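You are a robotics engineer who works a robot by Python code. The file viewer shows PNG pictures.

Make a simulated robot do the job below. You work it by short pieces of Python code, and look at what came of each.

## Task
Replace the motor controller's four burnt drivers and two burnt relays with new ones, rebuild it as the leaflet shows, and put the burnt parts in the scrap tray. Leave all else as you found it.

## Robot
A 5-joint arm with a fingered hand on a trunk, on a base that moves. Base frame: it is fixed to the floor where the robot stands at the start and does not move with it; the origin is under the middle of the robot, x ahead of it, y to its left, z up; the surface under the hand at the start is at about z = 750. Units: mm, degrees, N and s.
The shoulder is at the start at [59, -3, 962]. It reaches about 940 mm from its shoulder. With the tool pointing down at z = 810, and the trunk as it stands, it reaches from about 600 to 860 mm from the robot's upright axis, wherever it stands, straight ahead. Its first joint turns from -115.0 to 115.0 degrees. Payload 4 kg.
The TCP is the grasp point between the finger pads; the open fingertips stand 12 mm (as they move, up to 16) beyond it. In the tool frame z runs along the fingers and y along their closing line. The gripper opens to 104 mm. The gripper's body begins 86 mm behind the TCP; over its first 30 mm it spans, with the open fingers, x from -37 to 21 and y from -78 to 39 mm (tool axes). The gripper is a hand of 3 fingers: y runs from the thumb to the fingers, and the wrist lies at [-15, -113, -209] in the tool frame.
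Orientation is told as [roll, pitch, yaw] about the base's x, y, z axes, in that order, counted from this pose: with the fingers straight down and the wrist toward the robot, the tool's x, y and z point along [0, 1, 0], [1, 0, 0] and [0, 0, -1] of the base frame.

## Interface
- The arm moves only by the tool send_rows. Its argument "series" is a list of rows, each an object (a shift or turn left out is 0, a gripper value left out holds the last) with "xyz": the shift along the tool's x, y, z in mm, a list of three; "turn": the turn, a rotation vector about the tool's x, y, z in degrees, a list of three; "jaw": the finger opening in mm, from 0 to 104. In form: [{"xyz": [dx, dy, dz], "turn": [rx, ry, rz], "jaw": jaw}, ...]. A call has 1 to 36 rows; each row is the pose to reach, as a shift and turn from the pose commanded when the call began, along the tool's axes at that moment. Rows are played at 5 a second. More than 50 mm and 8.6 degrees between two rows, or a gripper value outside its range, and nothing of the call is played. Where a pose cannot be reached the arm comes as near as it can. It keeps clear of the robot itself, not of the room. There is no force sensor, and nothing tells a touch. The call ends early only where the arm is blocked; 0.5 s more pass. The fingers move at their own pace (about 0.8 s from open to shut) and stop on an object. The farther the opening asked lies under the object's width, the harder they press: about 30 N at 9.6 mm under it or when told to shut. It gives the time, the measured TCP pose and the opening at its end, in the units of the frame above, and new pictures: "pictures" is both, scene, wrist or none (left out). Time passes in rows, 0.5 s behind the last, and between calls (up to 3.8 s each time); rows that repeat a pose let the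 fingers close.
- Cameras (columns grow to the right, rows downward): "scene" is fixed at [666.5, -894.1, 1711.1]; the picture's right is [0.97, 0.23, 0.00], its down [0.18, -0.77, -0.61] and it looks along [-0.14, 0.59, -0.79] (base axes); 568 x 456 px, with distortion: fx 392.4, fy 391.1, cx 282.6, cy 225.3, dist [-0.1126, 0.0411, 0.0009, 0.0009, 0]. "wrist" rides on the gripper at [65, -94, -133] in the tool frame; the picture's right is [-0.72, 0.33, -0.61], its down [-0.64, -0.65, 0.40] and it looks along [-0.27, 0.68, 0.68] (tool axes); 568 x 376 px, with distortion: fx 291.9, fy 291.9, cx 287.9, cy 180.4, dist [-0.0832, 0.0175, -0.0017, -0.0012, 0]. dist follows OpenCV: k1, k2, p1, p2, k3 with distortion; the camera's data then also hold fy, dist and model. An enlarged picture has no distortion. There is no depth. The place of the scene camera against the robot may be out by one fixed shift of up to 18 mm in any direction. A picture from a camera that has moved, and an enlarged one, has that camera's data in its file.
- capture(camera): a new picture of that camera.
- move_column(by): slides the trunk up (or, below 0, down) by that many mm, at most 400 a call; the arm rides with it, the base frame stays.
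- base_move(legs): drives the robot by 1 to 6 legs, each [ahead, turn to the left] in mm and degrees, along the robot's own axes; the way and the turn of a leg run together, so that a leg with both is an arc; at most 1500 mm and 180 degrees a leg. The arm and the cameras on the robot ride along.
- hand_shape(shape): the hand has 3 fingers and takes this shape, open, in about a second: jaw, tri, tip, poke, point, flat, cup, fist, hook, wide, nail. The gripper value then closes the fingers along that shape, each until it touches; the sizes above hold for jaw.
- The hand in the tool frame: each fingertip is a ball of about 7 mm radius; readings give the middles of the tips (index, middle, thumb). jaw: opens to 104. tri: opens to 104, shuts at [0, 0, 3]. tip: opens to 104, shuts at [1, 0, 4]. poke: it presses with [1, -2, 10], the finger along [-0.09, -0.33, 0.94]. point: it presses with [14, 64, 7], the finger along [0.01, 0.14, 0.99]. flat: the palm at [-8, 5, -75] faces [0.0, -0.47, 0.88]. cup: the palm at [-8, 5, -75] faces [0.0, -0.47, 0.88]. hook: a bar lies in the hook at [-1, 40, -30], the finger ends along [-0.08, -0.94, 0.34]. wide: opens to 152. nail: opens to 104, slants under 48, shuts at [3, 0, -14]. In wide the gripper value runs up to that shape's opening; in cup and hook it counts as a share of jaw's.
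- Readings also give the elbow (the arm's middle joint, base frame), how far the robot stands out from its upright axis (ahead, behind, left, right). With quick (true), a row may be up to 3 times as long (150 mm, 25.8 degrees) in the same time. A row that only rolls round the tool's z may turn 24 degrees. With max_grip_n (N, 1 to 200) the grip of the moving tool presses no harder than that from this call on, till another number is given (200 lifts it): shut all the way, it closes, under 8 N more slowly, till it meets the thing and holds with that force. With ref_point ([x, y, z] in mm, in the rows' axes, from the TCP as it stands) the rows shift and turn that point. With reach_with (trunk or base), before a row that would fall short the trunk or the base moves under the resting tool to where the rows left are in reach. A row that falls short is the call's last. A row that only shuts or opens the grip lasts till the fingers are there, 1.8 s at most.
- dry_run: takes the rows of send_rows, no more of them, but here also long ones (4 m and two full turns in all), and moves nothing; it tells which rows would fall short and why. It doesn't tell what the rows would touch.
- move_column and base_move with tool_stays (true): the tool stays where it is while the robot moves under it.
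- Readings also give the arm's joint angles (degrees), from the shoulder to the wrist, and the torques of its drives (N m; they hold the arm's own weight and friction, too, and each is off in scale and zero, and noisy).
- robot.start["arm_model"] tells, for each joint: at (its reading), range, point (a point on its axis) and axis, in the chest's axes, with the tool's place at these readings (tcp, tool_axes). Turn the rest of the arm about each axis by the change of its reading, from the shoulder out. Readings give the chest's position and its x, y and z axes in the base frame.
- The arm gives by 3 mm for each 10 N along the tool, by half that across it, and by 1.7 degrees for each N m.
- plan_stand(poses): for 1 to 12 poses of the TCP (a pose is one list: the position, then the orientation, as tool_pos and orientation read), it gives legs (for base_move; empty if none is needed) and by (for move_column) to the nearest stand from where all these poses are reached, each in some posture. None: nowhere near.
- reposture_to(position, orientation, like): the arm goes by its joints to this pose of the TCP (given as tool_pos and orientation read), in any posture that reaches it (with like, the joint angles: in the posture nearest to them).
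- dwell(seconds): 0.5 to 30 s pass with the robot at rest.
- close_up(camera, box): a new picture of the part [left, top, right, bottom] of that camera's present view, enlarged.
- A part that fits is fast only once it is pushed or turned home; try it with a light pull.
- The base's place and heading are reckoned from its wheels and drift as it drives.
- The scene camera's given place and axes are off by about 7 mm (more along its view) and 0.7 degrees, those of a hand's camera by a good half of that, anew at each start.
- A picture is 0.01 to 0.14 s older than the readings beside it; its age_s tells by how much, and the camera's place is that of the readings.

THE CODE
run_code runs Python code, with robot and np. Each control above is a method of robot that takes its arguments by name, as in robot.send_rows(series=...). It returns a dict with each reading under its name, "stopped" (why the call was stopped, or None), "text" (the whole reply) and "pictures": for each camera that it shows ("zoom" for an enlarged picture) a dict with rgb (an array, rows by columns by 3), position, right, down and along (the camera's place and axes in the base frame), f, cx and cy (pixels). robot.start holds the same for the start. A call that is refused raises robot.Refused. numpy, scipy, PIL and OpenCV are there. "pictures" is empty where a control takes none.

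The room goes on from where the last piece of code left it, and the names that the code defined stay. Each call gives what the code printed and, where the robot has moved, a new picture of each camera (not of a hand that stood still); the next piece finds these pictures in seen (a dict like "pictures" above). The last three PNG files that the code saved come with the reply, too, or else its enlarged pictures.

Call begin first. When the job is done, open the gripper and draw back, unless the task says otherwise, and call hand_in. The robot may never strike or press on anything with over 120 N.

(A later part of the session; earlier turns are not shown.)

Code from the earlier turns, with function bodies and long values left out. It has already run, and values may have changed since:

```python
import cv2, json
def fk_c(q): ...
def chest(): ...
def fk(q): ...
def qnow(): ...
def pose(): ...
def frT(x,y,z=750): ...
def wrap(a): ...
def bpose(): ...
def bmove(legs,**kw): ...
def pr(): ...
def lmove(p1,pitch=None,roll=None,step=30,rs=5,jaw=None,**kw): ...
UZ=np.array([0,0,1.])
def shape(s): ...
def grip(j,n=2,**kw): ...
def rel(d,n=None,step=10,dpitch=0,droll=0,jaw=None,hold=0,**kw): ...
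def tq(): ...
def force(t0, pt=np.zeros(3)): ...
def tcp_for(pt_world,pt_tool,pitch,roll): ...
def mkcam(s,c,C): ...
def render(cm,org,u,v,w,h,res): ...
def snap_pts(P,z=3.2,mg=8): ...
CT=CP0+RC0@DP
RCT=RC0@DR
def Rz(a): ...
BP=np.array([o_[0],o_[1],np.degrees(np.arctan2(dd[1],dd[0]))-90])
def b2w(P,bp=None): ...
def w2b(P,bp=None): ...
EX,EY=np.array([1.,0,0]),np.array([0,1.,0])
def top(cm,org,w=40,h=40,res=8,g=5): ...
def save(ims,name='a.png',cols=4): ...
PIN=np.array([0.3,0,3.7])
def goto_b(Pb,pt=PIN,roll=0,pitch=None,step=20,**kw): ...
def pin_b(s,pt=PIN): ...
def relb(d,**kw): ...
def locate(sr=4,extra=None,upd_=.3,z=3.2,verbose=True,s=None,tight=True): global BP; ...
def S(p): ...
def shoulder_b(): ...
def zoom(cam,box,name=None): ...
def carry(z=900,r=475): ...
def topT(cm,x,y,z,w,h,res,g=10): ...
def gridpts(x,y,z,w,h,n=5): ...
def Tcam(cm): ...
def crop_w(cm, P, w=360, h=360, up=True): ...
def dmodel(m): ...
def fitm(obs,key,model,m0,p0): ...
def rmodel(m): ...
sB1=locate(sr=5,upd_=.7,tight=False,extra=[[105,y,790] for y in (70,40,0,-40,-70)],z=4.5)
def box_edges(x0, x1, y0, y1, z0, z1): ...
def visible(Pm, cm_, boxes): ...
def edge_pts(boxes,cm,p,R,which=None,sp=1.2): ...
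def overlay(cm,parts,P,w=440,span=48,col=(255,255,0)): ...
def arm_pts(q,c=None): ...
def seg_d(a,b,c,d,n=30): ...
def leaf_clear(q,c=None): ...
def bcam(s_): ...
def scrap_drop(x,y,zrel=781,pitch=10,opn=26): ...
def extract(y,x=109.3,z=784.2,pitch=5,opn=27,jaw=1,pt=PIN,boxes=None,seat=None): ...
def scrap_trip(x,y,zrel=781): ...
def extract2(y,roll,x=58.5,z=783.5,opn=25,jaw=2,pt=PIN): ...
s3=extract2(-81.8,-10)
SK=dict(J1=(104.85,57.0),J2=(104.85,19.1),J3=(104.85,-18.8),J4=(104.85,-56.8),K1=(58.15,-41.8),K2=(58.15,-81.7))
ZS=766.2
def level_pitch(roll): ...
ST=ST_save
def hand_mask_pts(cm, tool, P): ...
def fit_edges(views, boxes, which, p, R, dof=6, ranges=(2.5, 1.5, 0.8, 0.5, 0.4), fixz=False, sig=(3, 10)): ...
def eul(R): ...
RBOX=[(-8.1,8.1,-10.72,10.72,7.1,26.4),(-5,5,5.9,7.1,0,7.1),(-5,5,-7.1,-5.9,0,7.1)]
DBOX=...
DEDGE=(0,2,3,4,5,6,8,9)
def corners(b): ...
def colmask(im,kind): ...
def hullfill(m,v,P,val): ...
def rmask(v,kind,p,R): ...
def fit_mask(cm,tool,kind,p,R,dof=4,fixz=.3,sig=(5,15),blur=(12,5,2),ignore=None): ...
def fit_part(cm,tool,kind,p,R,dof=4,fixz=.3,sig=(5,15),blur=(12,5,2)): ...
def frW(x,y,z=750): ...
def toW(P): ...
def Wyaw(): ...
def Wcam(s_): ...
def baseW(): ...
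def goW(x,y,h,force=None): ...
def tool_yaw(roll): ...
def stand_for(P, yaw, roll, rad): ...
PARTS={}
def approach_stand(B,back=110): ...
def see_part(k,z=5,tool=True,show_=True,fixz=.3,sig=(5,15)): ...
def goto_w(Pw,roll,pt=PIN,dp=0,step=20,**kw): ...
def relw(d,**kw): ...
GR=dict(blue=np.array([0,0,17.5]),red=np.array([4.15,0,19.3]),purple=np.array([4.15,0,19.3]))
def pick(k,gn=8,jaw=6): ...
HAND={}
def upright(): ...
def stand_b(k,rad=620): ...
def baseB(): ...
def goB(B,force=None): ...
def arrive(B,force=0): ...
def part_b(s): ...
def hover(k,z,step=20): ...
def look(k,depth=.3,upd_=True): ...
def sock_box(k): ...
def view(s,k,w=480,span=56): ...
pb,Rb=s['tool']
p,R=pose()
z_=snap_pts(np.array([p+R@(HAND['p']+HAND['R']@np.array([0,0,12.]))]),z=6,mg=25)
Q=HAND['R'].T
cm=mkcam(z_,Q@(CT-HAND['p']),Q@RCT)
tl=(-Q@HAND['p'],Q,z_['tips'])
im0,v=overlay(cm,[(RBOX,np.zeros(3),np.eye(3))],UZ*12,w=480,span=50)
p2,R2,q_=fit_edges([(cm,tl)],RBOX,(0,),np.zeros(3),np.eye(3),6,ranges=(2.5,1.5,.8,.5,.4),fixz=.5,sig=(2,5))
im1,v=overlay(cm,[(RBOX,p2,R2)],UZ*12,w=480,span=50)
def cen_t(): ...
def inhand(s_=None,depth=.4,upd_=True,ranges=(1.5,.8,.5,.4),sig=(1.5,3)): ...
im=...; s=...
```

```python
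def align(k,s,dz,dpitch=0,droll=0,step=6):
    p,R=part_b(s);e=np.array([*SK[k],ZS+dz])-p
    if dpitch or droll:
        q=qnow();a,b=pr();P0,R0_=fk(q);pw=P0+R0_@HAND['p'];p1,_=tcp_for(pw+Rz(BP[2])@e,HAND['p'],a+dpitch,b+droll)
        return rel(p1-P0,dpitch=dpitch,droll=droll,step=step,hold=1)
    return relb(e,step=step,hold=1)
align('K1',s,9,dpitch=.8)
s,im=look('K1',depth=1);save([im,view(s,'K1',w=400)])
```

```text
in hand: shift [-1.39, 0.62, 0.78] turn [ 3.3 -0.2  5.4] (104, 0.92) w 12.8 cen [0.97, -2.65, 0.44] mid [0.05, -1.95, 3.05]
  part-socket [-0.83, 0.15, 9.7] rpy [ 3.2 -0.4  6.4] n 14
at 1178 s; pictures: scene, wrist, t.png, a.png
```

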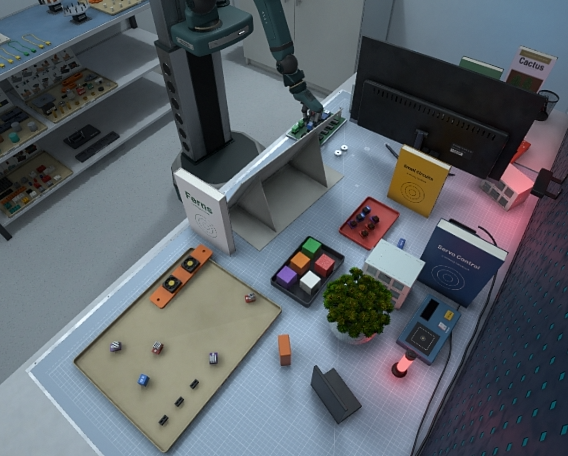

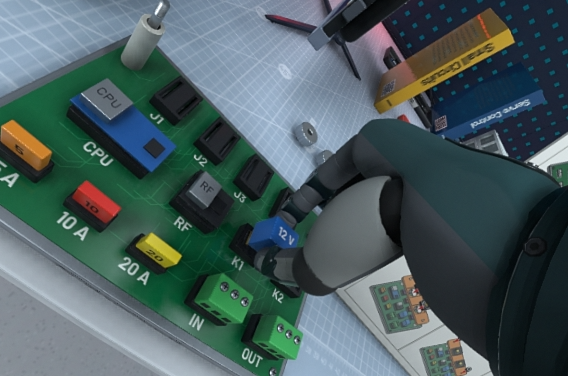

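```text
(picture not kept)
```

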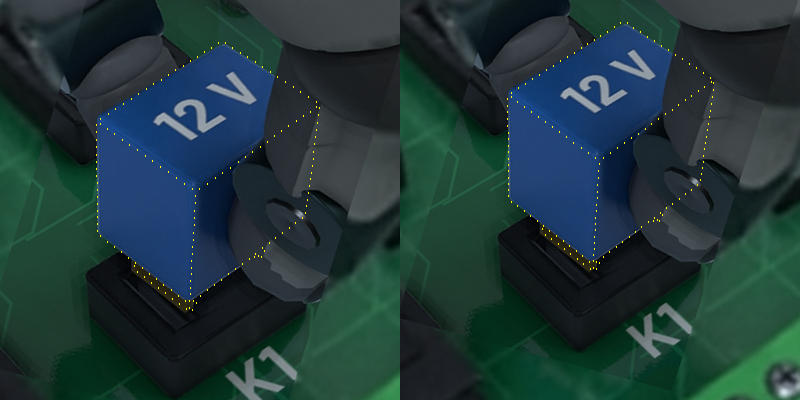

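```python
print(ST['text'][:1500])
z1=zoom('wrist',[200,130,400,300]);z2=zoom('scene',[265,70,365,160])
save([z1['rgb'],z2['rgb']])
```

```text
time: 1178.3
tool_pos: [542.6, 278.8, 794.5]
orientation: [-6.3, -0.3, -18.3]
gripper_width: 12.8
shape: tip
fingertips: [[0.7, 11.1, 4.2], [-9.2, -1.3, -58.0], [-0.6, -15.0, 1.9]]
joint angles: [-0.7, 47.7, 0.0, 108.5, 0.0, -14.0, -10.3]
joint torques: [0.64, -18.2, -1.75, -4.11, 0.01, -0.76, 0.01]
elbow: [279.8, 402.3, 1314.4]
joints allow a turn about the tool's z of: [0.0, 0.0]
trunk travel left (down, up): [-624.0, 366.0]
robot x, y, heading: [-22.5, 551.0, -27.1]
stands out: [671.0, 286.0, 326.0, 326.0]
chest position: [-22.7, 552.5, 1112.4]
chest axes: [[0.8889, -0.4581, -0.0002], [0.4581, 0.8889, -0.0001], [0.0003, 0.0, 1.0]]
at 1178 s; pictures: t.png, a.png
```

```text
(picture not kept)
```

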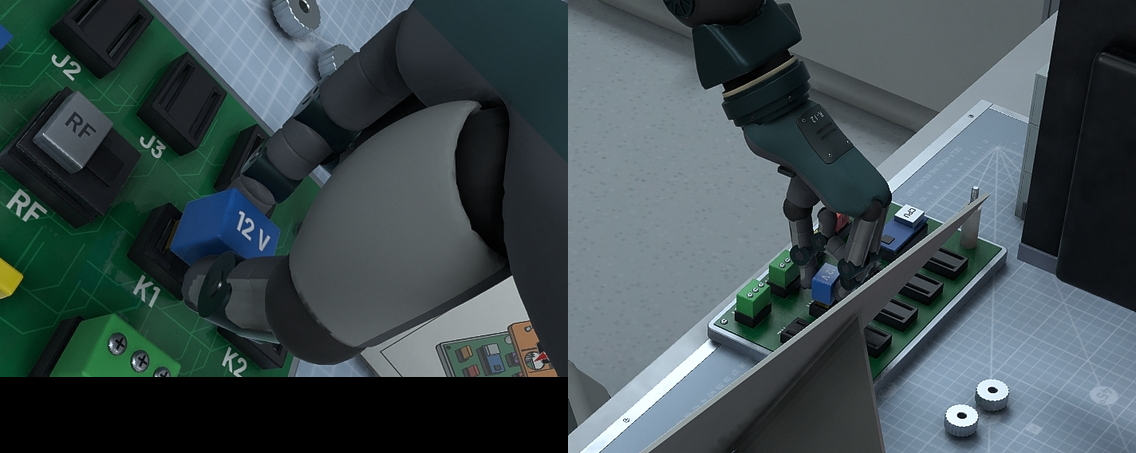

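```python
ims=[]
for i in range(2):
    rel([0,0,0],n=2);print(ST['fingertips'],tq());s,im=look('K1',depth=1);ims.append(im)
save(ims)
```

```text
[[0.7, 11.1, 4.2], [-9.2, -1.3, -58.0], [-0.6, -15.0, 1.9]] [  0.6 -17.6  -4.1  -0.6  -0. ]
  in hand: shift [-0.05, 0.05, 0.28] turn [-0.6 -0.3  0.9] (108, 0.89) w 12.7 cen [1.12, -2.82, 0.14] mid [0.05, -1.95, 3.05]
  part-socket [-1.1, 0.35, 10.16] rpy [ 2.6 -0.8  7.3] n 14
[[0.7, 11.1, 4.2], [-9.2, -1.3, -58.0], [0.6, -15.1, 2.7]] [  0.8 -17.5  -4.1  -0.6  -0. ]
  in hand: shift [0.33, -0.01, 0.01] turn [-0.6 -0.5 -2.2] (111, 0.91) w 12.7 cen [1.31, -2.66, 0.1] mid [0.65, -2.0, 3.45]
  part-socket [-0.82, 0.33, 10.19] rpy [ 2.  -1.2  5.1] n 14
at 1179 s; pictures: scene, wrist, t.png, a.png
```

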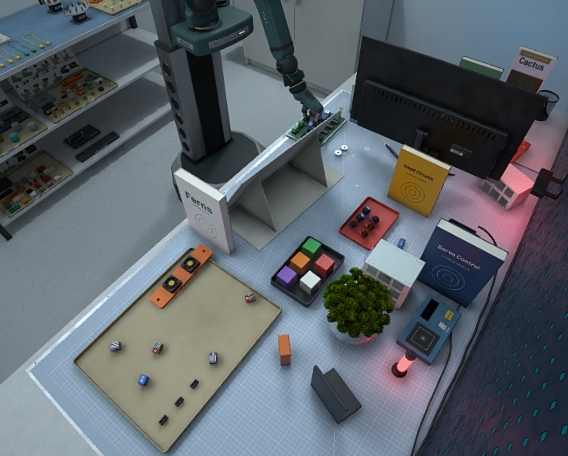

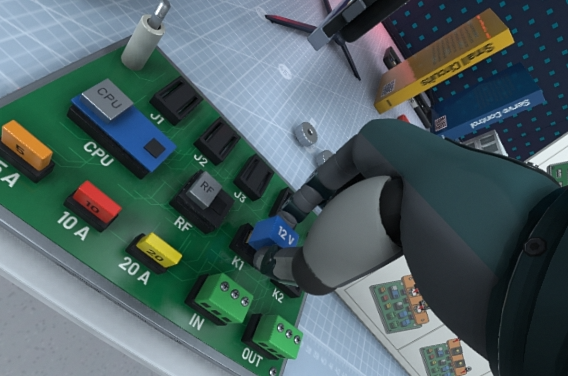

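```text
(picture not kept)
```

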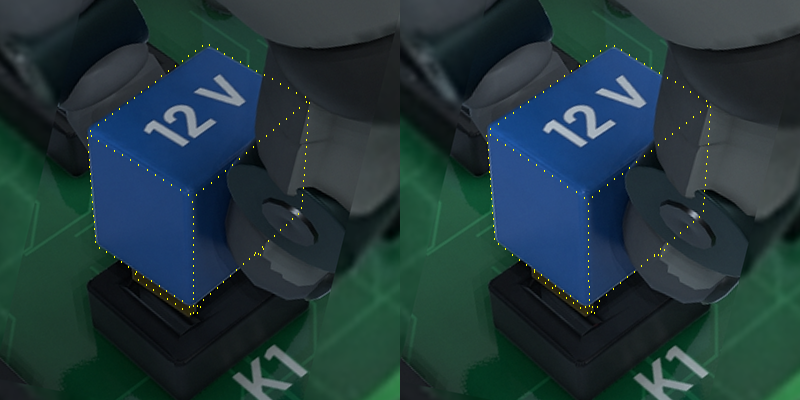

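```python
align('K1',s,8.5,droll=0)
s,im=look('K1',depth=1);ims=[view(s,'K1',w=400)]
p,R=part_b(s);e=np.array([*SK['K1'],0])-p;e[2]=0
t0=tq()
relb(e+[0,0,-1.5],hold=1);print(force(t0,PIN))
for i in range(2):
    rel([0,0,-1.5]);F=force(t0,PIN);print(F)
    if F[2]<-5:break
s,im=look('K1',depth=1);ims.append(view(s,'K1',w=400));save(ims)
```

```text
in hand: shift [-0.05, -0.17, 0.07] turn [-0.5  0.4 -0.1] (112, 0.95) w 12.7 cen [1.28, -2.6, 0.04] mid [0.65, -2.0, 3.45]
  part-socket [-0.72, 0.39, 8.77] rpy [ 1.6 -0.8  5. ] n 14
[ 1.7  0.4 -2.2]
[ 1.1 -0.3 -3. ]
[ 1.8 -0.6 -5.3]
  in hand: shift [-0.17, 0.25, 0.61] turn [ 0.2  1.3 -2. ] (119, 0.92) w 13.6 cen [1.38, -2.4, -0.59] mid [0.1, -2.15, 3.2]
  part-socket [-0.35, 0.24, 6.88] rpy [1.8 0.5 3. ] n 14
at 1182 s; pictures: scene, wrist, t.png, a.png
```

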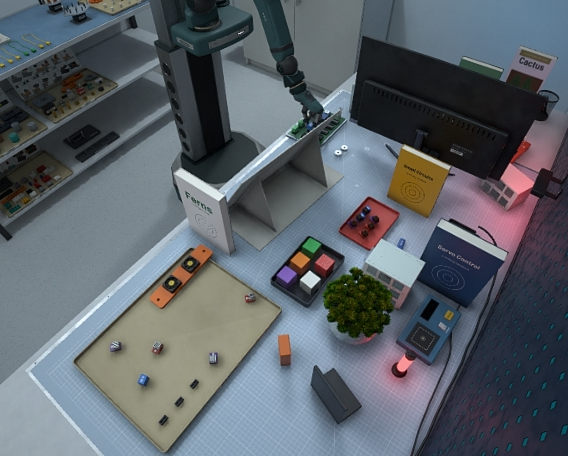

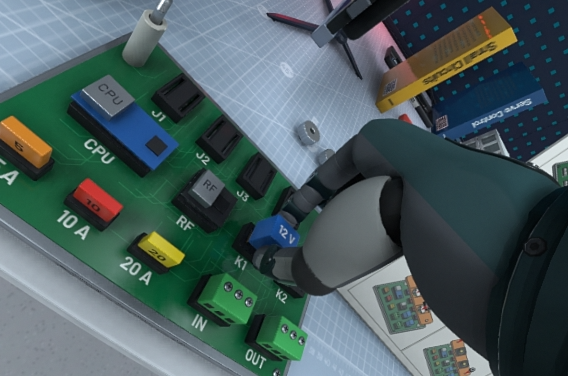

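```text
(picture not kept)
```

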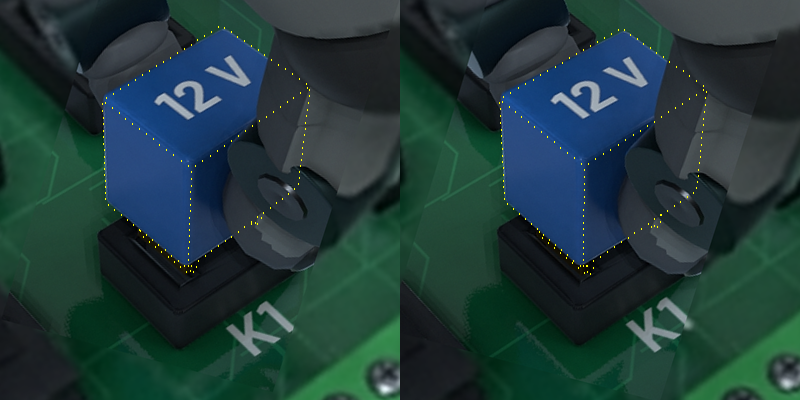

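```python
def bright(im,g=.55): return (255*(im/255.)**g).astype('u1')
def sockview(s,k,w=520,span=30,dy=5):
    P=np.array([SK[k][0]-2,SK[k][1]+dy,773.]);z_=snap_pts(np.array([b2w(P)]),z=6,mg=25);cm=dict(s['cb'],rgb=z_['rgb'])
    p,R=part_b(s);im,v=overlay(cm,[(RBOX if HAND['kind']=='blue' else DBOX,p,R)],P,w=w,span=span);return [bright(v['rgb']),bright(im)]
save(sockview(s,'K1'))
```

```text
at 1182 s; pictures: t.png, a.png
```

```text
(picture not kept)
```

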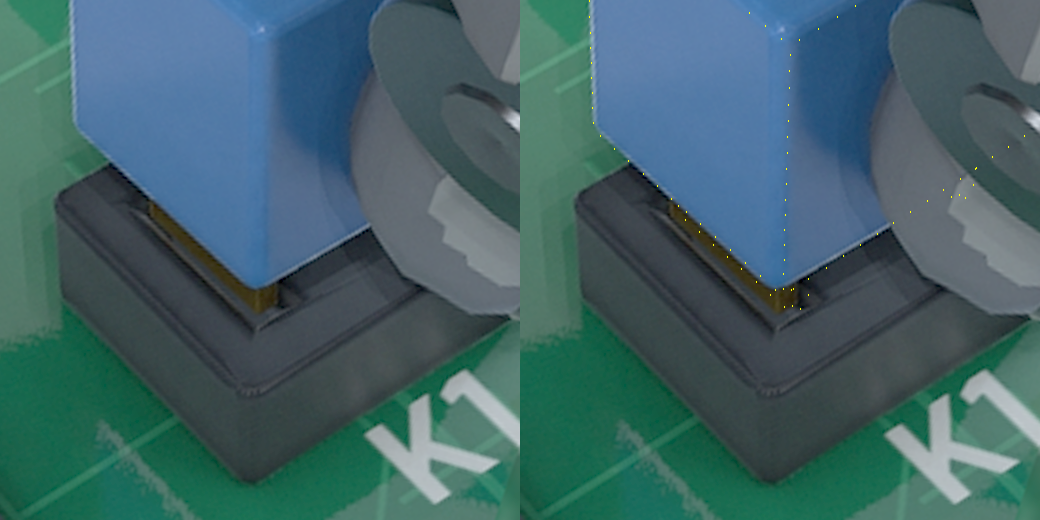

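```python
for i in range(3):
    rel([0,0,-1.5]);F=force(t0,PIN);print(F,ST['tool_pos'][2],ST['gripper_width'])
    if F[2]<-14:break
s,im=look('K1',depth=1);save([im]+sockview(s,'K1',w=400))
```

```text
[ 1.6  0.3 -6.5] 788.9 13.8
[ 2.2  0.4 -8.1] 788.6 13.9
[ 2.5  0.2 -9.3] 786.9 14.0
  in hand: shift [0.05, 0.1, 0.45] turn [ 0.6  0.  -0.3] (117, 0.91) w 14.0 cen [1.25, -2.33, -1.02] mid [0.1, -2.15, 3.2]
  part-socket [-0.22, 0.21, 5.45] rpy [2.3 0.4 2.8] n 14
at 1183 s; pictures: scene, wrist, t.png, a.png
```

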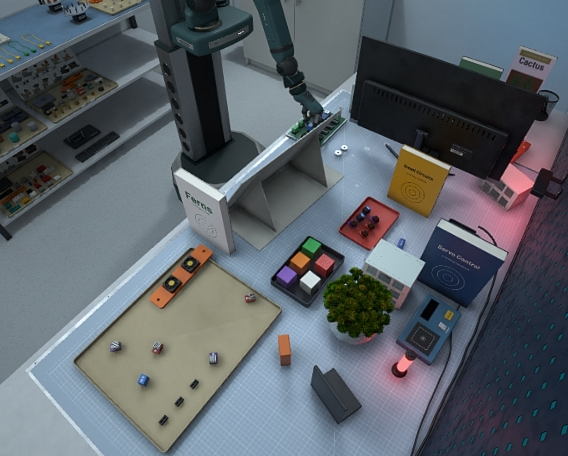

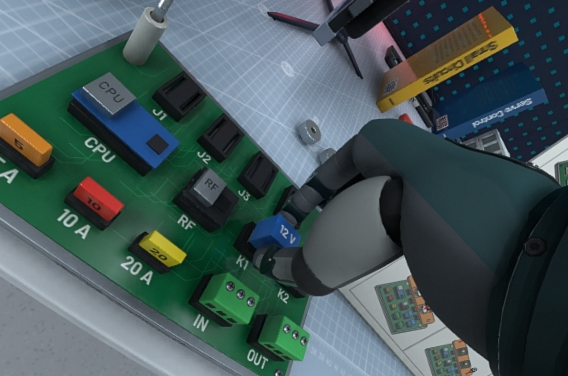

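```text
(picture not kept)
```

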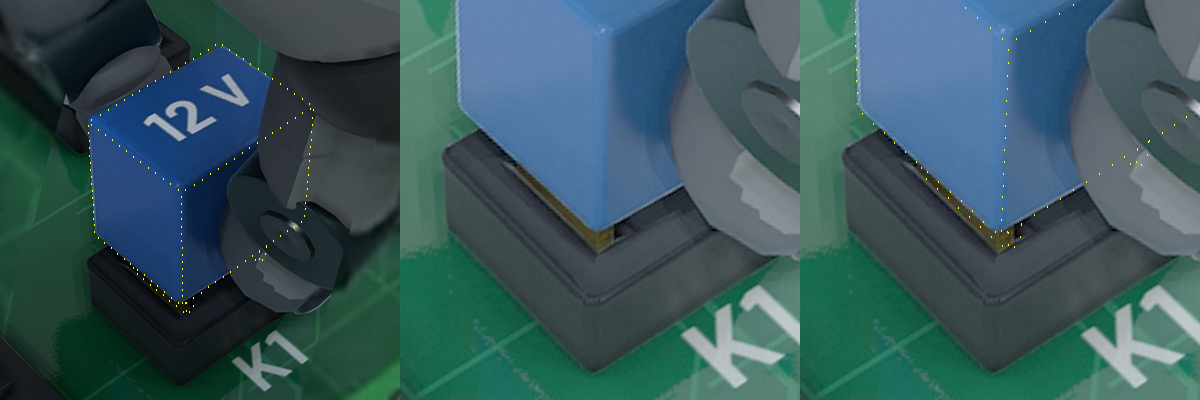

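```python
for i in range(4):
    rel([0,0,-1.5]);F=force(t0,PIN);print(F,ST['tool_pos'][2],ST['gripper_width'])
    if F[2]<-16:break
s,im=look('K1',depth=1);save([im]+sockview(s,'K1',w=400))
```

```text
[  2.8   0.  -10.1] 786.4 14.3
[ 2.8 -0.3 -9.2] 784.4 14.3
[ 2.1 -0.6 -9.1] 784.1 14.4
[  2.8  -0.9 -12.2] 783.7 14.7
  in hand: shift [0.11, -0.4, 0.53] turn [-2.5 -1.7 -0.3] (115, 0.92) w 14.7 cen [1.5, -2.76, -1.58] mid [0.4, -2.55, 3.2]
  part-socket [-0.08, 0.19, 1.55] rpy [-0.1 -1.4  2.4] n 14
at 1185 s; pictures: scene, wrist, t.png, a.png
```

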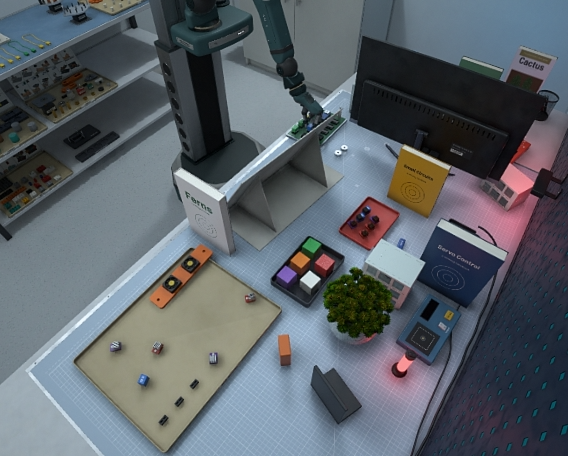

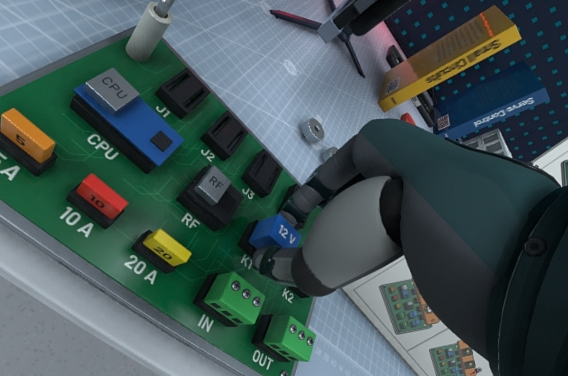

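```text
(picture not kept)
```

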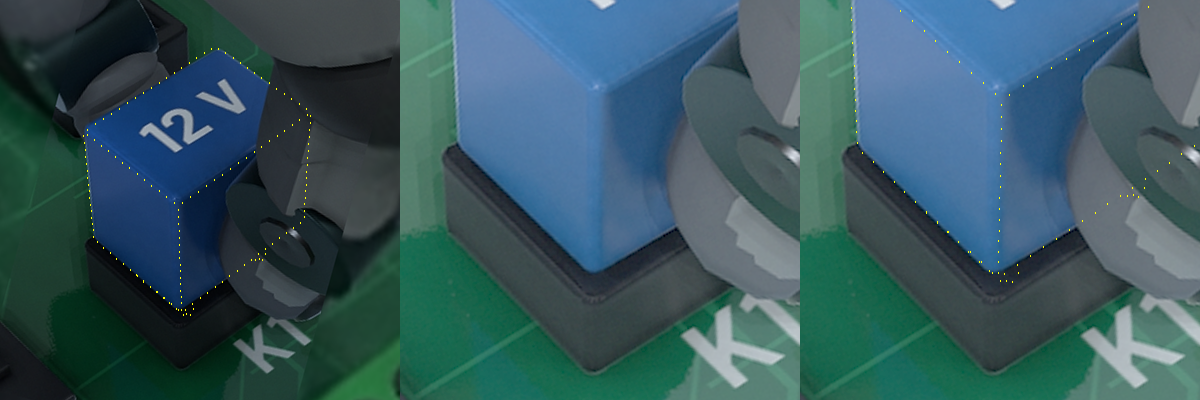

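```python
rel([0,0,3]);grip(30,3);rel([0,0,35],step=10);shape('poke');print(ST['fingertips'])
POK=np.array([1,-2,10.])
def seat(k,kind,s=None,w=400,pr_=True):
    P=np.array([*SK[k],ZS]);s=s or locate(verbose=False);z_=snap_pts(np.array([b2w(P+UZ*12)]),z=6,mg=25);cm=dict(s['cb'],rgb=z_['rgb'])
    bx,wh=(RBOX,(0,)) if kind=='blue' else (DBOX,DEDGE)
    p,R,q_=fit_edges([(cm,(*s['tool'],z_['tips']))],bx,wh,P+UZ*.5,np.eye(3),6,ranges=(2,1.2,.8,.5,.4),sig=(1.5,3))
    v=(P+UZ*12-cm['position']);v/=np.linalg.norm(v);d=p-P;t=-(d[:2]@v[:2])/(v[:2]@v[:2]);d2=d+t*v
    print(k,'seat',np.round(d,2).tolist(),'along view ->',np.round(d2,2).tolist(),eul(R),q_)
    return bright(overlay(cm,[(bx,P,np.eye(3))],P+UZ*12,w=w,span=48)[0],.7)
save([seat('K1','blue')])
```

```text
[[2.3, 3.3, 3.8], [-9.7, -3.9, -41.2], [11.2, 1.1, -39.1]]
K1 seat [-0.75, 0.58, 2.01] along view -> [-0.02, -0.02, 0.75] [ 0.  -0.2  0.1] (183, 0.98)
at 1190 s; pictures: scene, wrist, t.png, a.png
```

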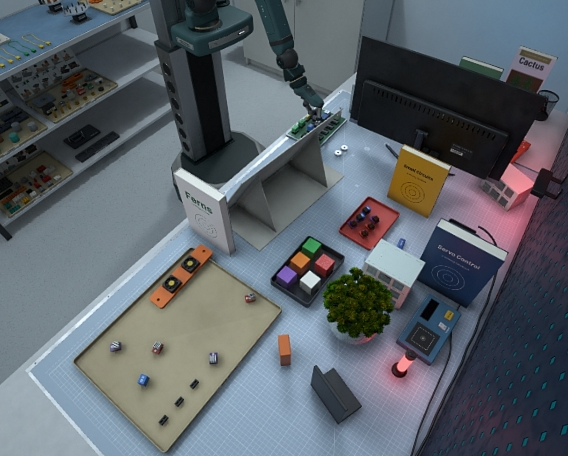

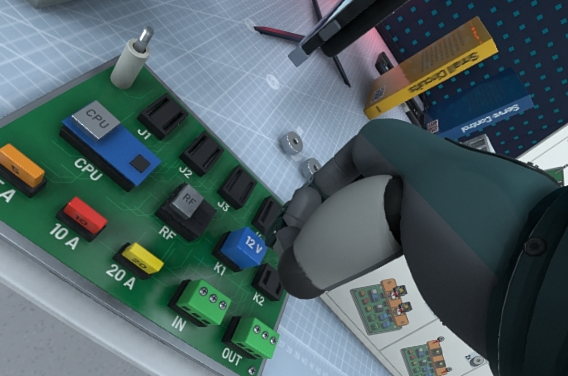

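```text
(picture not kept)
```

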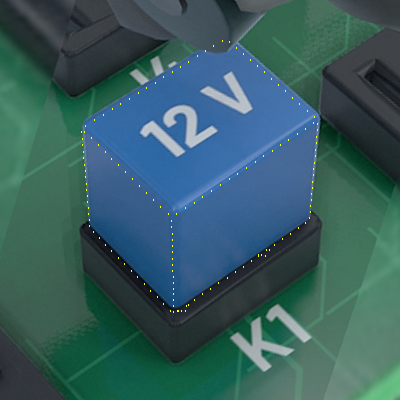

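```python
POK=np.array([2.3,3.3,3.8])
def press(k,ztop,dx=0,fmax=24,back=25):
    a,b=pr();goto_b([SK[k][0]+dx,SK[k][1],ztop+7+12],POK,roll=b,pitch=a)
    s=locate(verbose=False);e=np.array([SK[k][0]+dx,SK[k][1],ztop+7+2])-pin_b(s,POK);assert abs(e[2]+10)<4 and np.linalg.norm(e[:2])<6,e
    relb(e,hold=1);t0=tq();n=0
    for d in (5,4,3,3,2,2,2):
        rel([0,0,-d]);n+=d;F=force(t0,POK);print('  press',n,F,ST['tool_pos'][2],ST['fingertips'][0])
        if F[2]<-fmax or np.linalg.norm(F[:2])>10:break
    rel([0,0,n+back],step=12)
press('K1',ZS+26.4+.7)
save([seat('K1','blue')])
```

```text
press 5 [-2.2  0.8 -3.7] 803.8 [2.1, -1.3, 1.6]
  press 9 [ -2.    3.2 -10.7] 803.3 [2.1, -1.3, 1.6]
  press 12 [ -4.4   3.  -16.3] 803.4 [3.0, -1.1, 0.6]
  press 15 [ -8.5   4.9 -18.9] 802.0 [2.8, -3.9, 1.8]
  press 17 [-10.8   4.3 -21.2] 802.2 [4.2, -4.9, 0.5]
K1 seat [-1.08, 0.56, 2.85] along view -> [-0.14, -0.18, 1.15] [-1.3 -3.3 -0.1] (193, 0.98)
at 1196 s; pictures: scene, wrist, t.png, a.png
```

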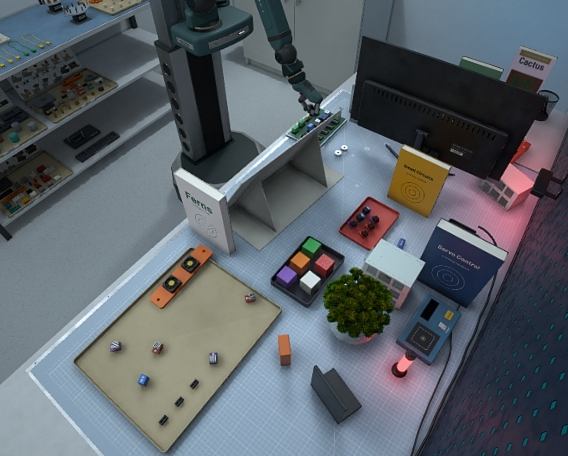

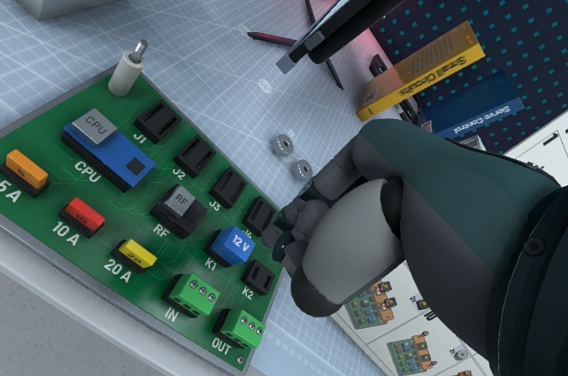

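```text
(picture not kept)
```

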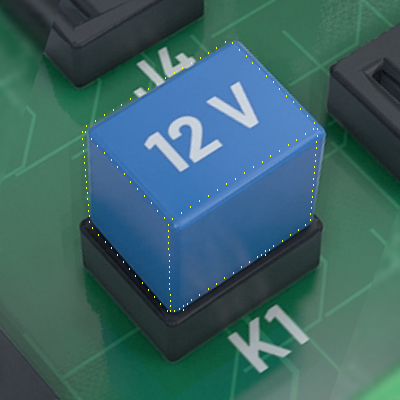

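```python
rel([0,0,15]);shape('point');print(ST['fingertips'],pr(),ST['orientation'])
for a in (-10,0,10): print(a,np.round(fk_c(np.array([0,30,100,13+a,0]))[1]@np.array([.01,.14,.99]),2).tolist(),np.round(fk_c(np.array([0,30,100,13+a,0]))[1]@np.array([-.09,-.33,.94]),2).tolist())
```

```text
[[14.3, 64.8, -1.8], [-10.5, -8.4, -52.1], [18.8, 34.3, -27.3]] (np.float64(-0.6999999999999886), np.float64(-10.4)) [-6.4, -0.3, -18.3]
-10 [0.31, 0.01, -0.95] [-0.16, -0.09, -0.98]
0 [0.14, 0.01, -0.99] [-0.33, -0.09, -0.94]
10 [-0.03, 0.01, -1.0] [-0.49, -0.09, -0.87]
at 1198 s; pictures: scene, wrist
```

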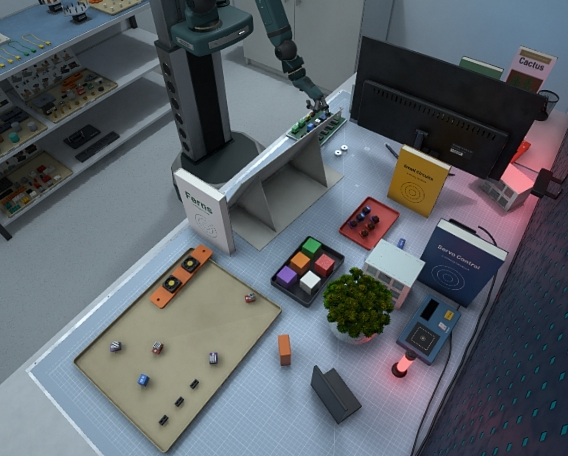

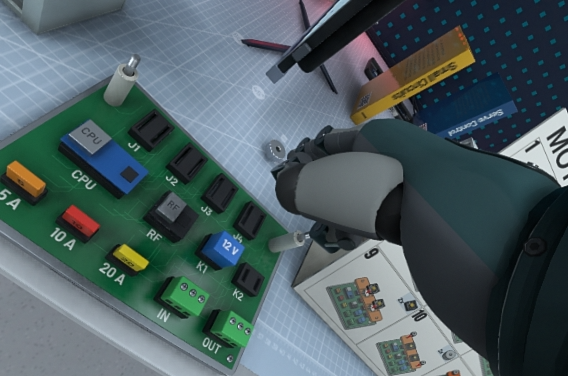

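```python
PNT=np.array([14.3,64.8,-1.8])
def press(k,ztop,dx=0,dy=0,fmax=24,back=25,a=8,steps=(5,4,4,3,3,2,2)):
    T=np.array([SK[k][0]+dx,SK[k][1]+dy,ztop+8.5])
    goto_b(T+[0,0,25],PNT,roll=0,pitch=a);goto_b(T+[0,0,10],PNT,roll=0,pitch=a)
    s=locate(verbose=False);e=T+[0,0,2]-pin_b(s,PNT);assert abs(e[2]+8)<4 and np.linalg.norm(e[:2])<6,e
    relb(e,hold=1);t0=tq();n=0
    for d in steps:
        rel([0,0,-d]);n+=d;F=force(t0,PNT);p,R=pose();print('  press',n,F,'ball z %.1f'%(p+R@ST['fingertips'][0])[2],ST['fingertips'][0])
        if F[2]<-fmax or np.linalg.norm(F[:2])>8 or abs(ST['fingertips'][0][1]-PNT[1])>5:break
    rel([0,0,n+back],step=12)
press('K1',ZS+26.4+1)
save([seat('K1','blue')])
```

```text
press 5 [ 0.4 -0.2 -3.8] ball z 799.5 [14.4, 63.3, -1.3]
  press 9 [ 0.2 -0.3 -8.2] ball z 798.4 [13.1, 65.3, -1.4]
  press 13 [  1.2  -0.3 -15.8] ball z 798.5 [13.3, 63.6, 0.0]
  press 16 [  1.3   1.7 -17.5] ball z 799.4 [13.5, 62.7, -0.9]
  press 19 [  3.8   2.3 -23.5] ball z 797.3 [13.6, 62.5, -0.1]
  press 21 [  3.9   4.8 -25.4] ball z 797.6 [13.6, 62.5, -0.1]
K1 seat [-1.31, 0.53, 2.68] along view -> [-0.11, -0.18, 0.74] [-2.2 -0.1 -0.7] (172, 0.94)
at 1205 s; pictures: scene, wrist, t.png, a.png
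```

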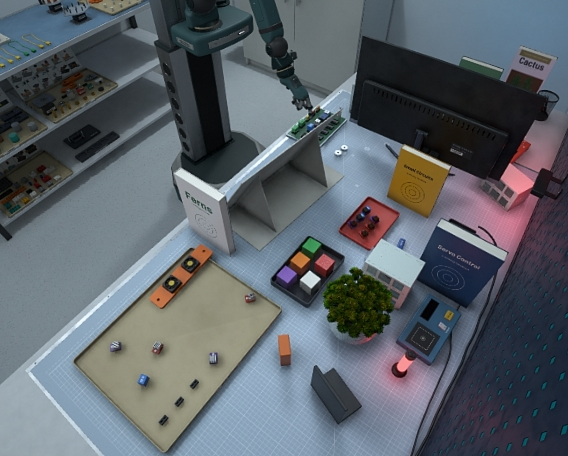

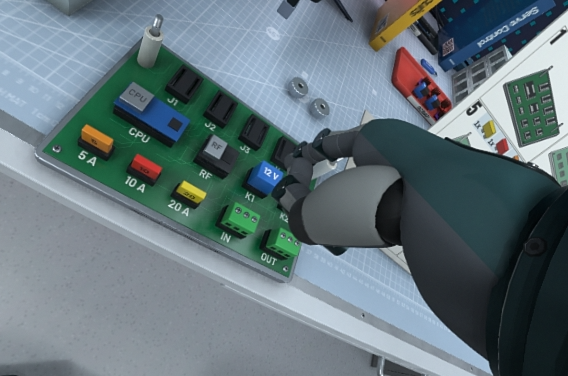

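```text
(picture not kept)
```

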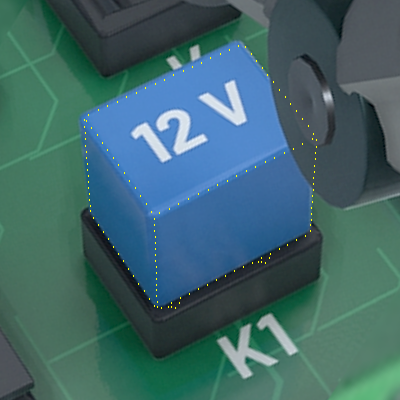

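```python
def seat_cm(cm,k,kind,tool=None,w=360):
    P=np.array([*SK[k],ZS]);bx,wh=(RBOX,(0,)) if kind=='blue' else (DBOX,DEDGE)
    p,R,q_=fit_edges([(cm,tool)],bx,wh,P+UZ*.5,np.eye(3),6,ranges=(2,1.2,.8,.5,.4),sig=(1.5,3))
    v=(P+UZ*12-cm['position']);v/=np.linalg.norm(v);d=p-P;t=-(d[:2]@v[:2])/(v[:2]@v[:2]);d2=d+t*v
    print(k,'seat',np.round(d,2).tolist(),'along view ->',np.round(d2,2).tolist(),eul(R),q_)
    return bright(overlay(cm,[(bx,P,np.eye(3))],P+UZ*12,w=w,span=48)[0],.7)
ims=[]
for ss in (s3,sB1):
    for k in ('K1','K2'): ims.append(seat_cm(ss['cb'],k,'blue'))
for k in ('J1','J2','J3','J4'): ims.append(seat_cm(sB1['cb'],k,'red'))
save(ims)
```

```text
K1 seat [-6.71, 2.93, 7.85] along view -> [0.07, 0.16, -2.57] [2.5 3.4 2.8] (92, 0.86)
K2 seat [-3.03, 3.31, 1.88] along view -> [0.42, 0.52, -3.42] [4.7 0.5 2. ] (78, 0.88)
K1 seat [-1.24, 0.67, 2.36] along view -> [-0.04, -0.07, 0.35] [-0.2 -0.4 -0.3] (150, 0.97)
K2 seat [-1.66, 1.06, 3.05] along view -> [-0.23, -0.25, 0.66] [-1.5  0.2 -0.9] (104, 0.99)
J1 seat [-0.86, -0.12, 2.1] along view -> [0.0, -0.04, 1.03] [-0.2 -3.  -0.3] (588, 0.92)
J2 seat [-0.96, 0.17, 2.3] along view -> [0.01, 0.06, 1.11] [-0.1 -3.1  0.2] (610, 0.89)
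J3 seat [-2.28, 0.51, 2.61] along view -> [-0.07, -0.21, -0.13] [-0.2  0.3 -0.1] (534, 0.89)
J4 seat [2.57, -2.41, -0.8] along view -> [-0.43, -0.8, 2.91] [-8.9 -3.1  0.9] (218, 0.68)
at 1205 s; pictures: a.png
```

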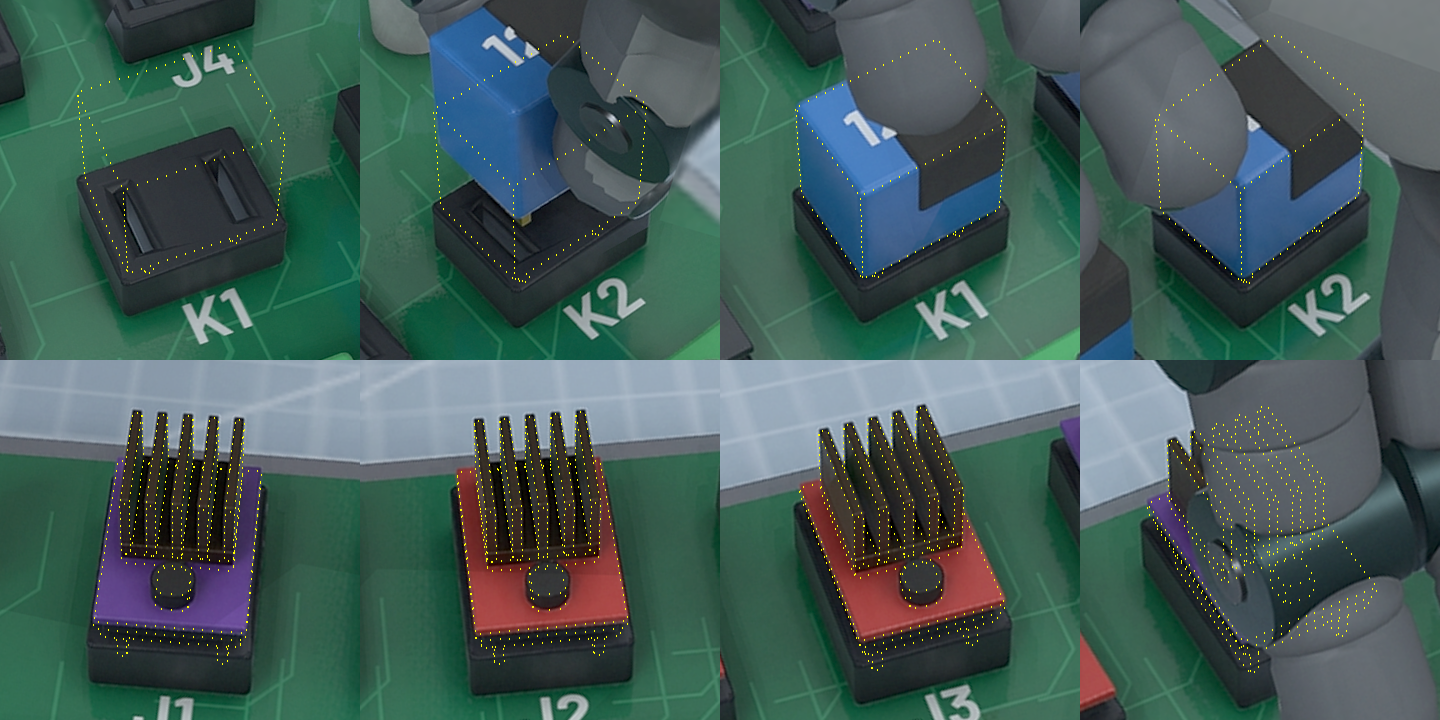

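```python
def press(k,ztop,dx=0,dy=0,fmax=24,back=25,a=8,steps=(6,5,4,3,3,2,2),cy=-.08,cx=-.05):
    T=np.array([SK[k][0]+dx,SK[k][1]+dy,ztop+7.5])
    if np.linalg.norm((w2b(pose()[0]+pose()[1]@PNT)-T)[:2])>8: goto_b(T+[0,0,25],PNT,roll=0,pitch=a)
    goto_b(T+[0,0,10],PNT,roll=0,pitch=a)
    s=locate(verbose=False);e=T+[0,0,2]-pin_b(s,PNT);assert abs(e[2]+8)<4 and np.linalg.norm(e[:2])<6,e
    relb(e,hold=1);t0=tq();n=0;F=np.zeros(3);lat=np.zeros(3)
    for d in steps:
        c=np.r_[np.clip(-.2*F[:2],-1,1)+np.array([cx,cy])*d*(n>0),0];lat+=c
        rel(frT(*c[:2])*[1,1,0]-frT(0,0)*[1,1,0]+[0,0,-d]);n+=d;F=force(t0,PNT);p,R=pose();print('  press',n,F,'ball',np.round(w2b(p+R@ST['fingertips'][0])-T,1),ST['fingertips'][0])
        if F[2]<-fmax or np.linalg.norm(F[:2])>8 or abs(ST['fingertips'][0][1]-PNT[1])>5:break
    rel(-(frT(*lat[:2])-frT(0,0))*[1,1,0]+[0,0,n-2],step=8)
    rel([0,0,back],step=12)
press('K1',ZS+26.4+.7,dy=-2.5,fmax=27)
save([seat('K1','blue')])
```

```text
  press 6 [ 2.   0.9 -6.9] ball [-2.3 -1.3 -2.2] [13.2, 62.4, 0.1]
  press 11 [  3.    2.4 -12.4] ball [-0.8 -1.4 -1.7] [13.2, 62.4, 0.1]
  press 15 [  5.3   2.3 -17.4] ball [-1.  -0.3 -2.2] [13.9, 63.5, -1.1]
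  press 18 [  5.9   2.8 -22.4] ball [-1.4 -1.6 -1.5] [13.6, 63.9, -1.2]
  press 21 [  4.9   2.2 -24.8] ball [-1.5 -0.6 -2.6] [14.2, 64.6, -0.4]
  press 23 [  3.9   2.8 -26.7] ball [-0.4 -1.  -2.6] [14.2, 64.6, -0.4]
  press 25 [  5.    2.7 -29.1] ball [-2.3  0.3 -3.4] [15.4, 64.3, -1.1]
K1 seat [-1.26, 0.63, 2.51] along view -> [-0.05, -0.08, 0.54] [-0.5  0.1 -0.1] (194, 0.94)
at 1214 s; pictures: scene, wrist, t.png, a.png
```

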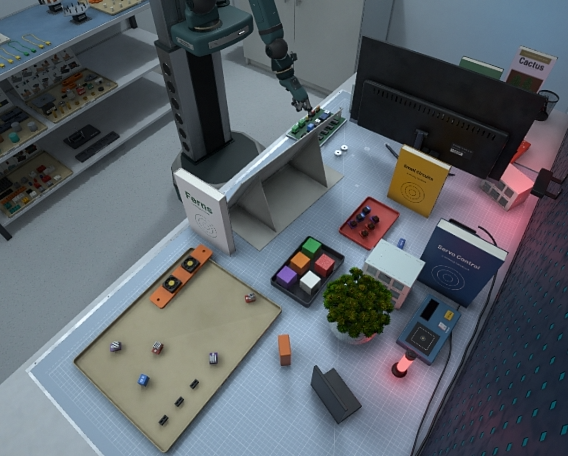

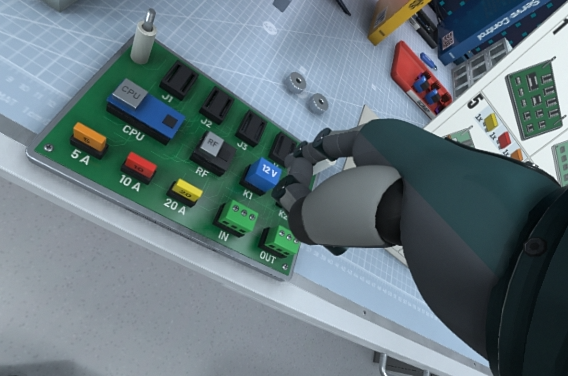

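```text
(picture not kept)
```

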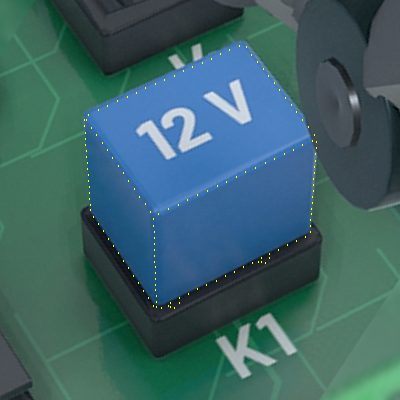

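```python
rel([0,0,50],step=20);shape('tip');s=locate()
print({k:(v[0],np.round(v[1]).tolist(),v[2]) for k,v in PARTS.items()},baseW(),chest()[0])
print(stand_for(PARTS['R2'][1],PARTS['R2'][2],168,600),tool_yaw(168),level_pitch(168))
```

```text
loc n=18/18 med 0.28 tool_b [-6.4, -46.97, 882.17] rpy [0.12, 8.38, -10.73] BP_T [329.7 505.2] 4.50
{'R1': ('blue', [560.0, -432.0, 753.0], np.float64(-173.92)), 'R2': ('blue', [553.0, -556.0, 753.0], np.float64(-156.55)), 'redB': ('red', [517.0, -479.0, 753.0], np.float64(105.12)), 'purB': ('purple', [428.0, -544.0, 753.0], np.float64(49.89)), 'purA': ('purple', [646.0, -409.0, 754.0], np.float64(-46.91))} [-289.2  515.1   -7.7] [ -22.5  551.9 1111.9]
[ -31.2 -692.5   13.9] -170.43409601532696 74.62018667981256
at 1216 s; pictures: scene, wrist, t.png
```

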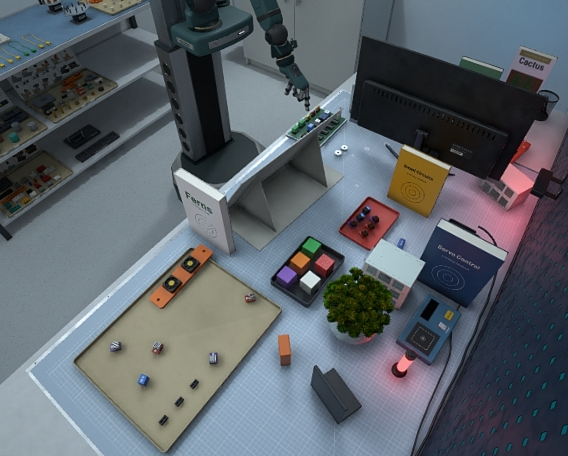

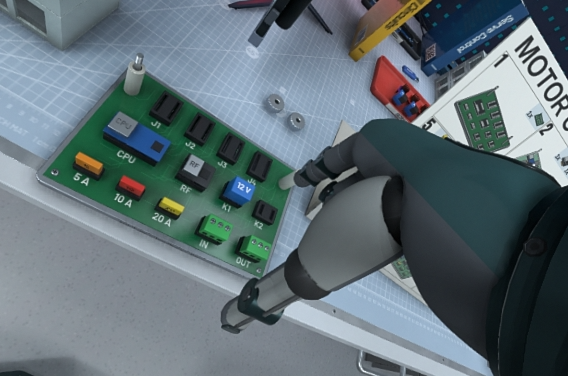

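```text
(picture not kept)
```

```python
carry(930)
B=stand_for(PARTS['R2'][1],PARTS['R2'][2],168,625);h=np.radians(B[2])
goW(B[0]-120*np.cos(h),B[1]-120*np.sin(h),B[2])
b=bpose();lmove(np.r_[b[:2],0]+Rz(b[2])@np.array([680,-20,880]),0,0)
def survey(org=(520,-440,765),w=520,h=420,res=2):
    s_=snap_pts(np.array([frW(p[0]+dx,p[1]+dy,765) for k,(kd,p,a) in PARTS.items() for dx in (-30,30) for dy in (-30,30)]),z=2.2,mg=10);cm=Wcam(s_)
    return cm,top(cm,np.array(org,float),w,h,res,g=50)
cm,im=survey();save([im])
```

```text
base W [-156.9 -746.5   13. ]
at 1233 s; pictures: scene, wrist, t.png, a.png
```

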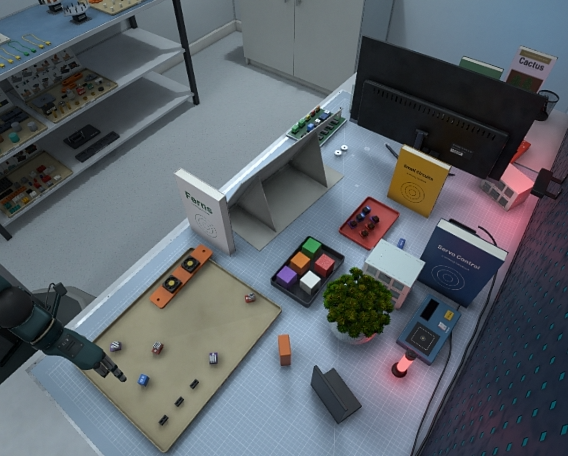

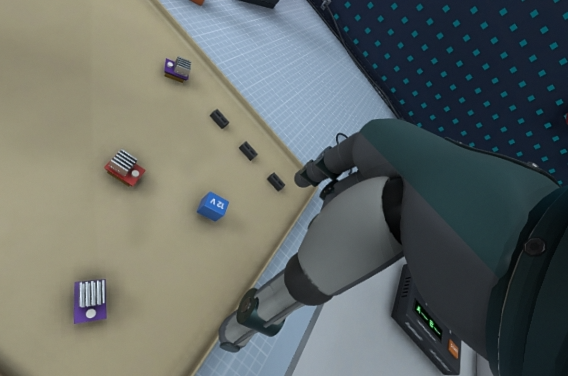

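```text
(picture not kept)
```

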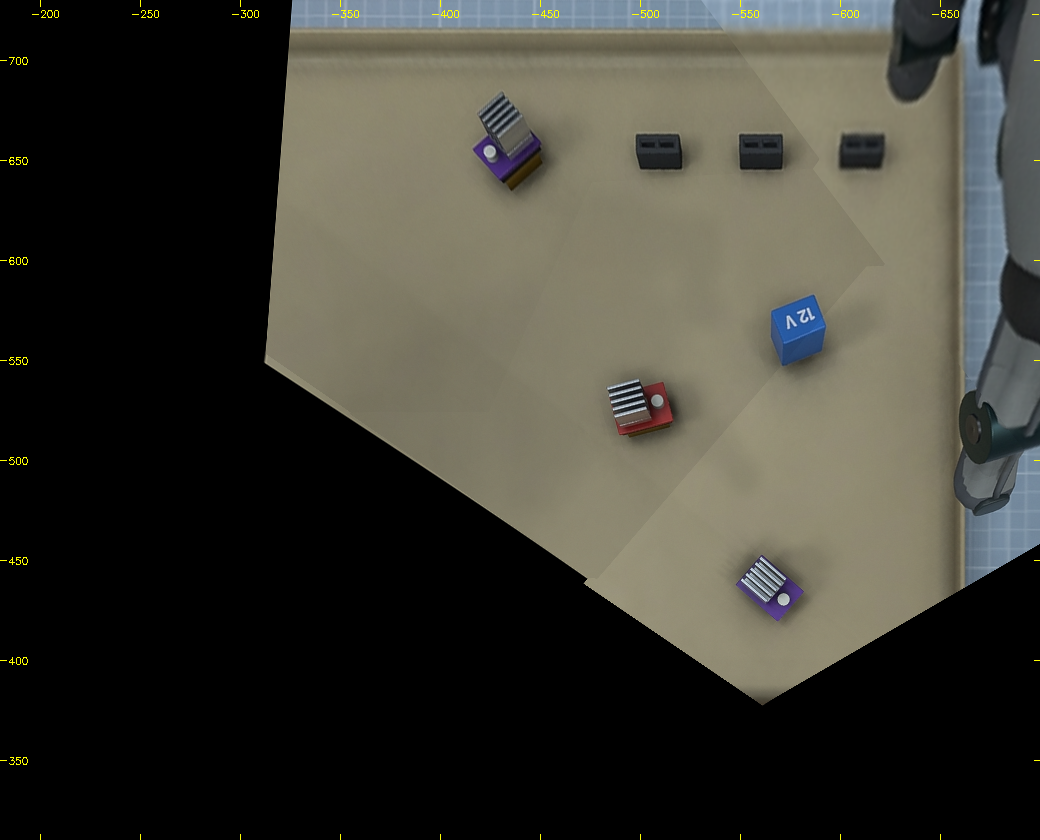

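```python
PARTS.pop('R1',None)
def refind(cm,names,rmax=70):
    org=np.array([520,-420,765.]);w,h,res=620,460,2;im=render(cm,org,-EY,EX,w,h,res);sh={}
    for k in names:
        kd,p,a=PARTS[k];m=(cv2.GaussianBlur(colmask(im,kd),(0,0),2)>.5).astype('u1');n,lab,st,cen=cv2.connectedComponentsWithStats(cv2.dilate(m,np.ones((13,13),'u1')));c=[]
        for i in range(1,n):
            if (m[lab==i]).sum()>120: c.append([org[0]+(h*res/2-cen[i][1])/res,org[1]-(cen[i][0]-w*res/2)/res])
        if not c: continue
        d=np.array(c)-p[:2];j=np.linalg.norm(d,axis=1).argmin()
        if np.linalg.norm(d[j])<rmax: sh[k]=d[j]
    print({k:np.round(v).tolist() for k,v in sh.items()});md=np.median(list(sh.values()),0)
    for k in PARTS:
        kd,p,a=PARTS[k];PARTS[k]=(kd,p+np.r_[md,0],a)
    return md
refind(cm,list(PARTS));ims=[see_part(k,show_=False)['im'] for k in PARTS];save(ims)
B=stand_for(PARTS['R2'][1],PARTS['R2'][2],168,620);print(B,baseW())
```

```text
{'R2': [12.0, -23.0], 'redB': [7.0, -26.0], 'purB': [3.0, -22.0], 'purA': [7.0, -23.0]}
R2 [560.06, -578.38, 754.59] -159.34 (0.98, (210, 0.96), [-1.21, 0.3, 1.56])
redB [526.31, -500.58, 753.26] 104.71 (0.85, (562, 0.86), [-0.5, -0.3, 0.41])
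purB [435.77, -565.04, 754.22] 49.06 (0.9, (656, 0.78), [-0.29, -0.0, 1.03])
purA [658.23, -432.91, 752.91] -48.03 (0.91, (546, 0.83), [-0.11, 0.04, -0.29])
[ -49.8 -690.4   11.1] [-156.9 -746.5   12.9]
at 1233 s; pictures: t.png, a.png
```

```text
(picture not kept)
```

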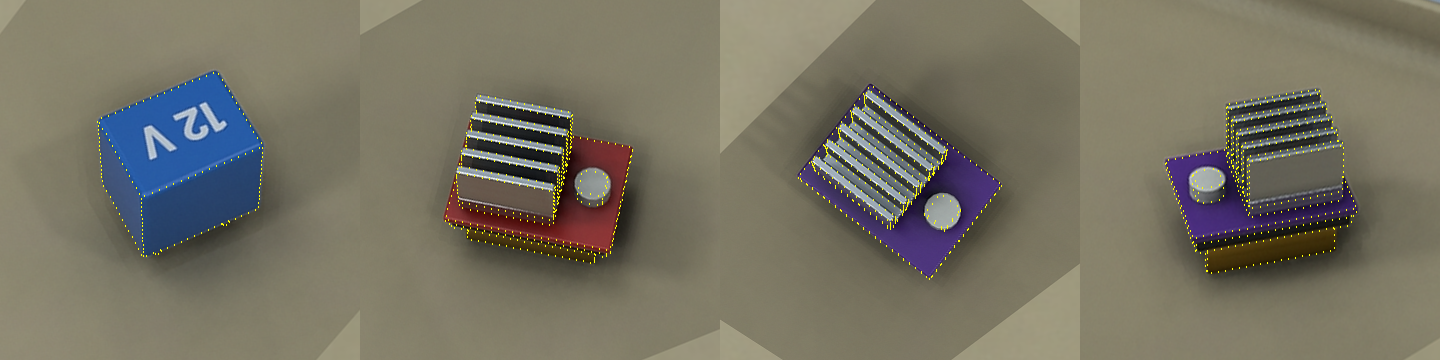

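```python
def arc_to(B,bs=baseW):
    b=bs();d=np.array(B[:2])-b[:2];L=np.linalg.norm(d);a=np.degrees(np.arctan2(d[1],d[0]));t2=2*wrap(B[2]-a);t1=wrap(B[2]-t2-b[2])
    La=L*(np.radians(t2/2)/np.sin(np.radians(t2/2)) if abs(t2)>.1 else 1)
    bmove(([[0,t1]] if abs(t1)>.7 else [])+[[La,t2]]);print('base',bs(),'wanted',B)
b=bpose();lmove(np.r_[b[:2],0]+Rz(b[2])@np.array([540,0,930]),0,0)
arc_to(B)
b=bpose();Pf=np.r_[b[:2],0]+Rz(b[2])@np.array([540,0,930])
lmove(Pf,level_pitch(168),168,rs=7.5,jaw=40);print(qnow(),ST['tool_pos'],ST['orientation'])
```

```text
base [ -51.6 -689.2   11.8] wanted [ -49.8 -690.4   11.1]
[ -1.1  48.5  75.7  93.4 168.2] [337.3, -736.8, 929.8] [-7.1, 0.0, -177.3]
at 1245 s; pictures: scene, wrist
```

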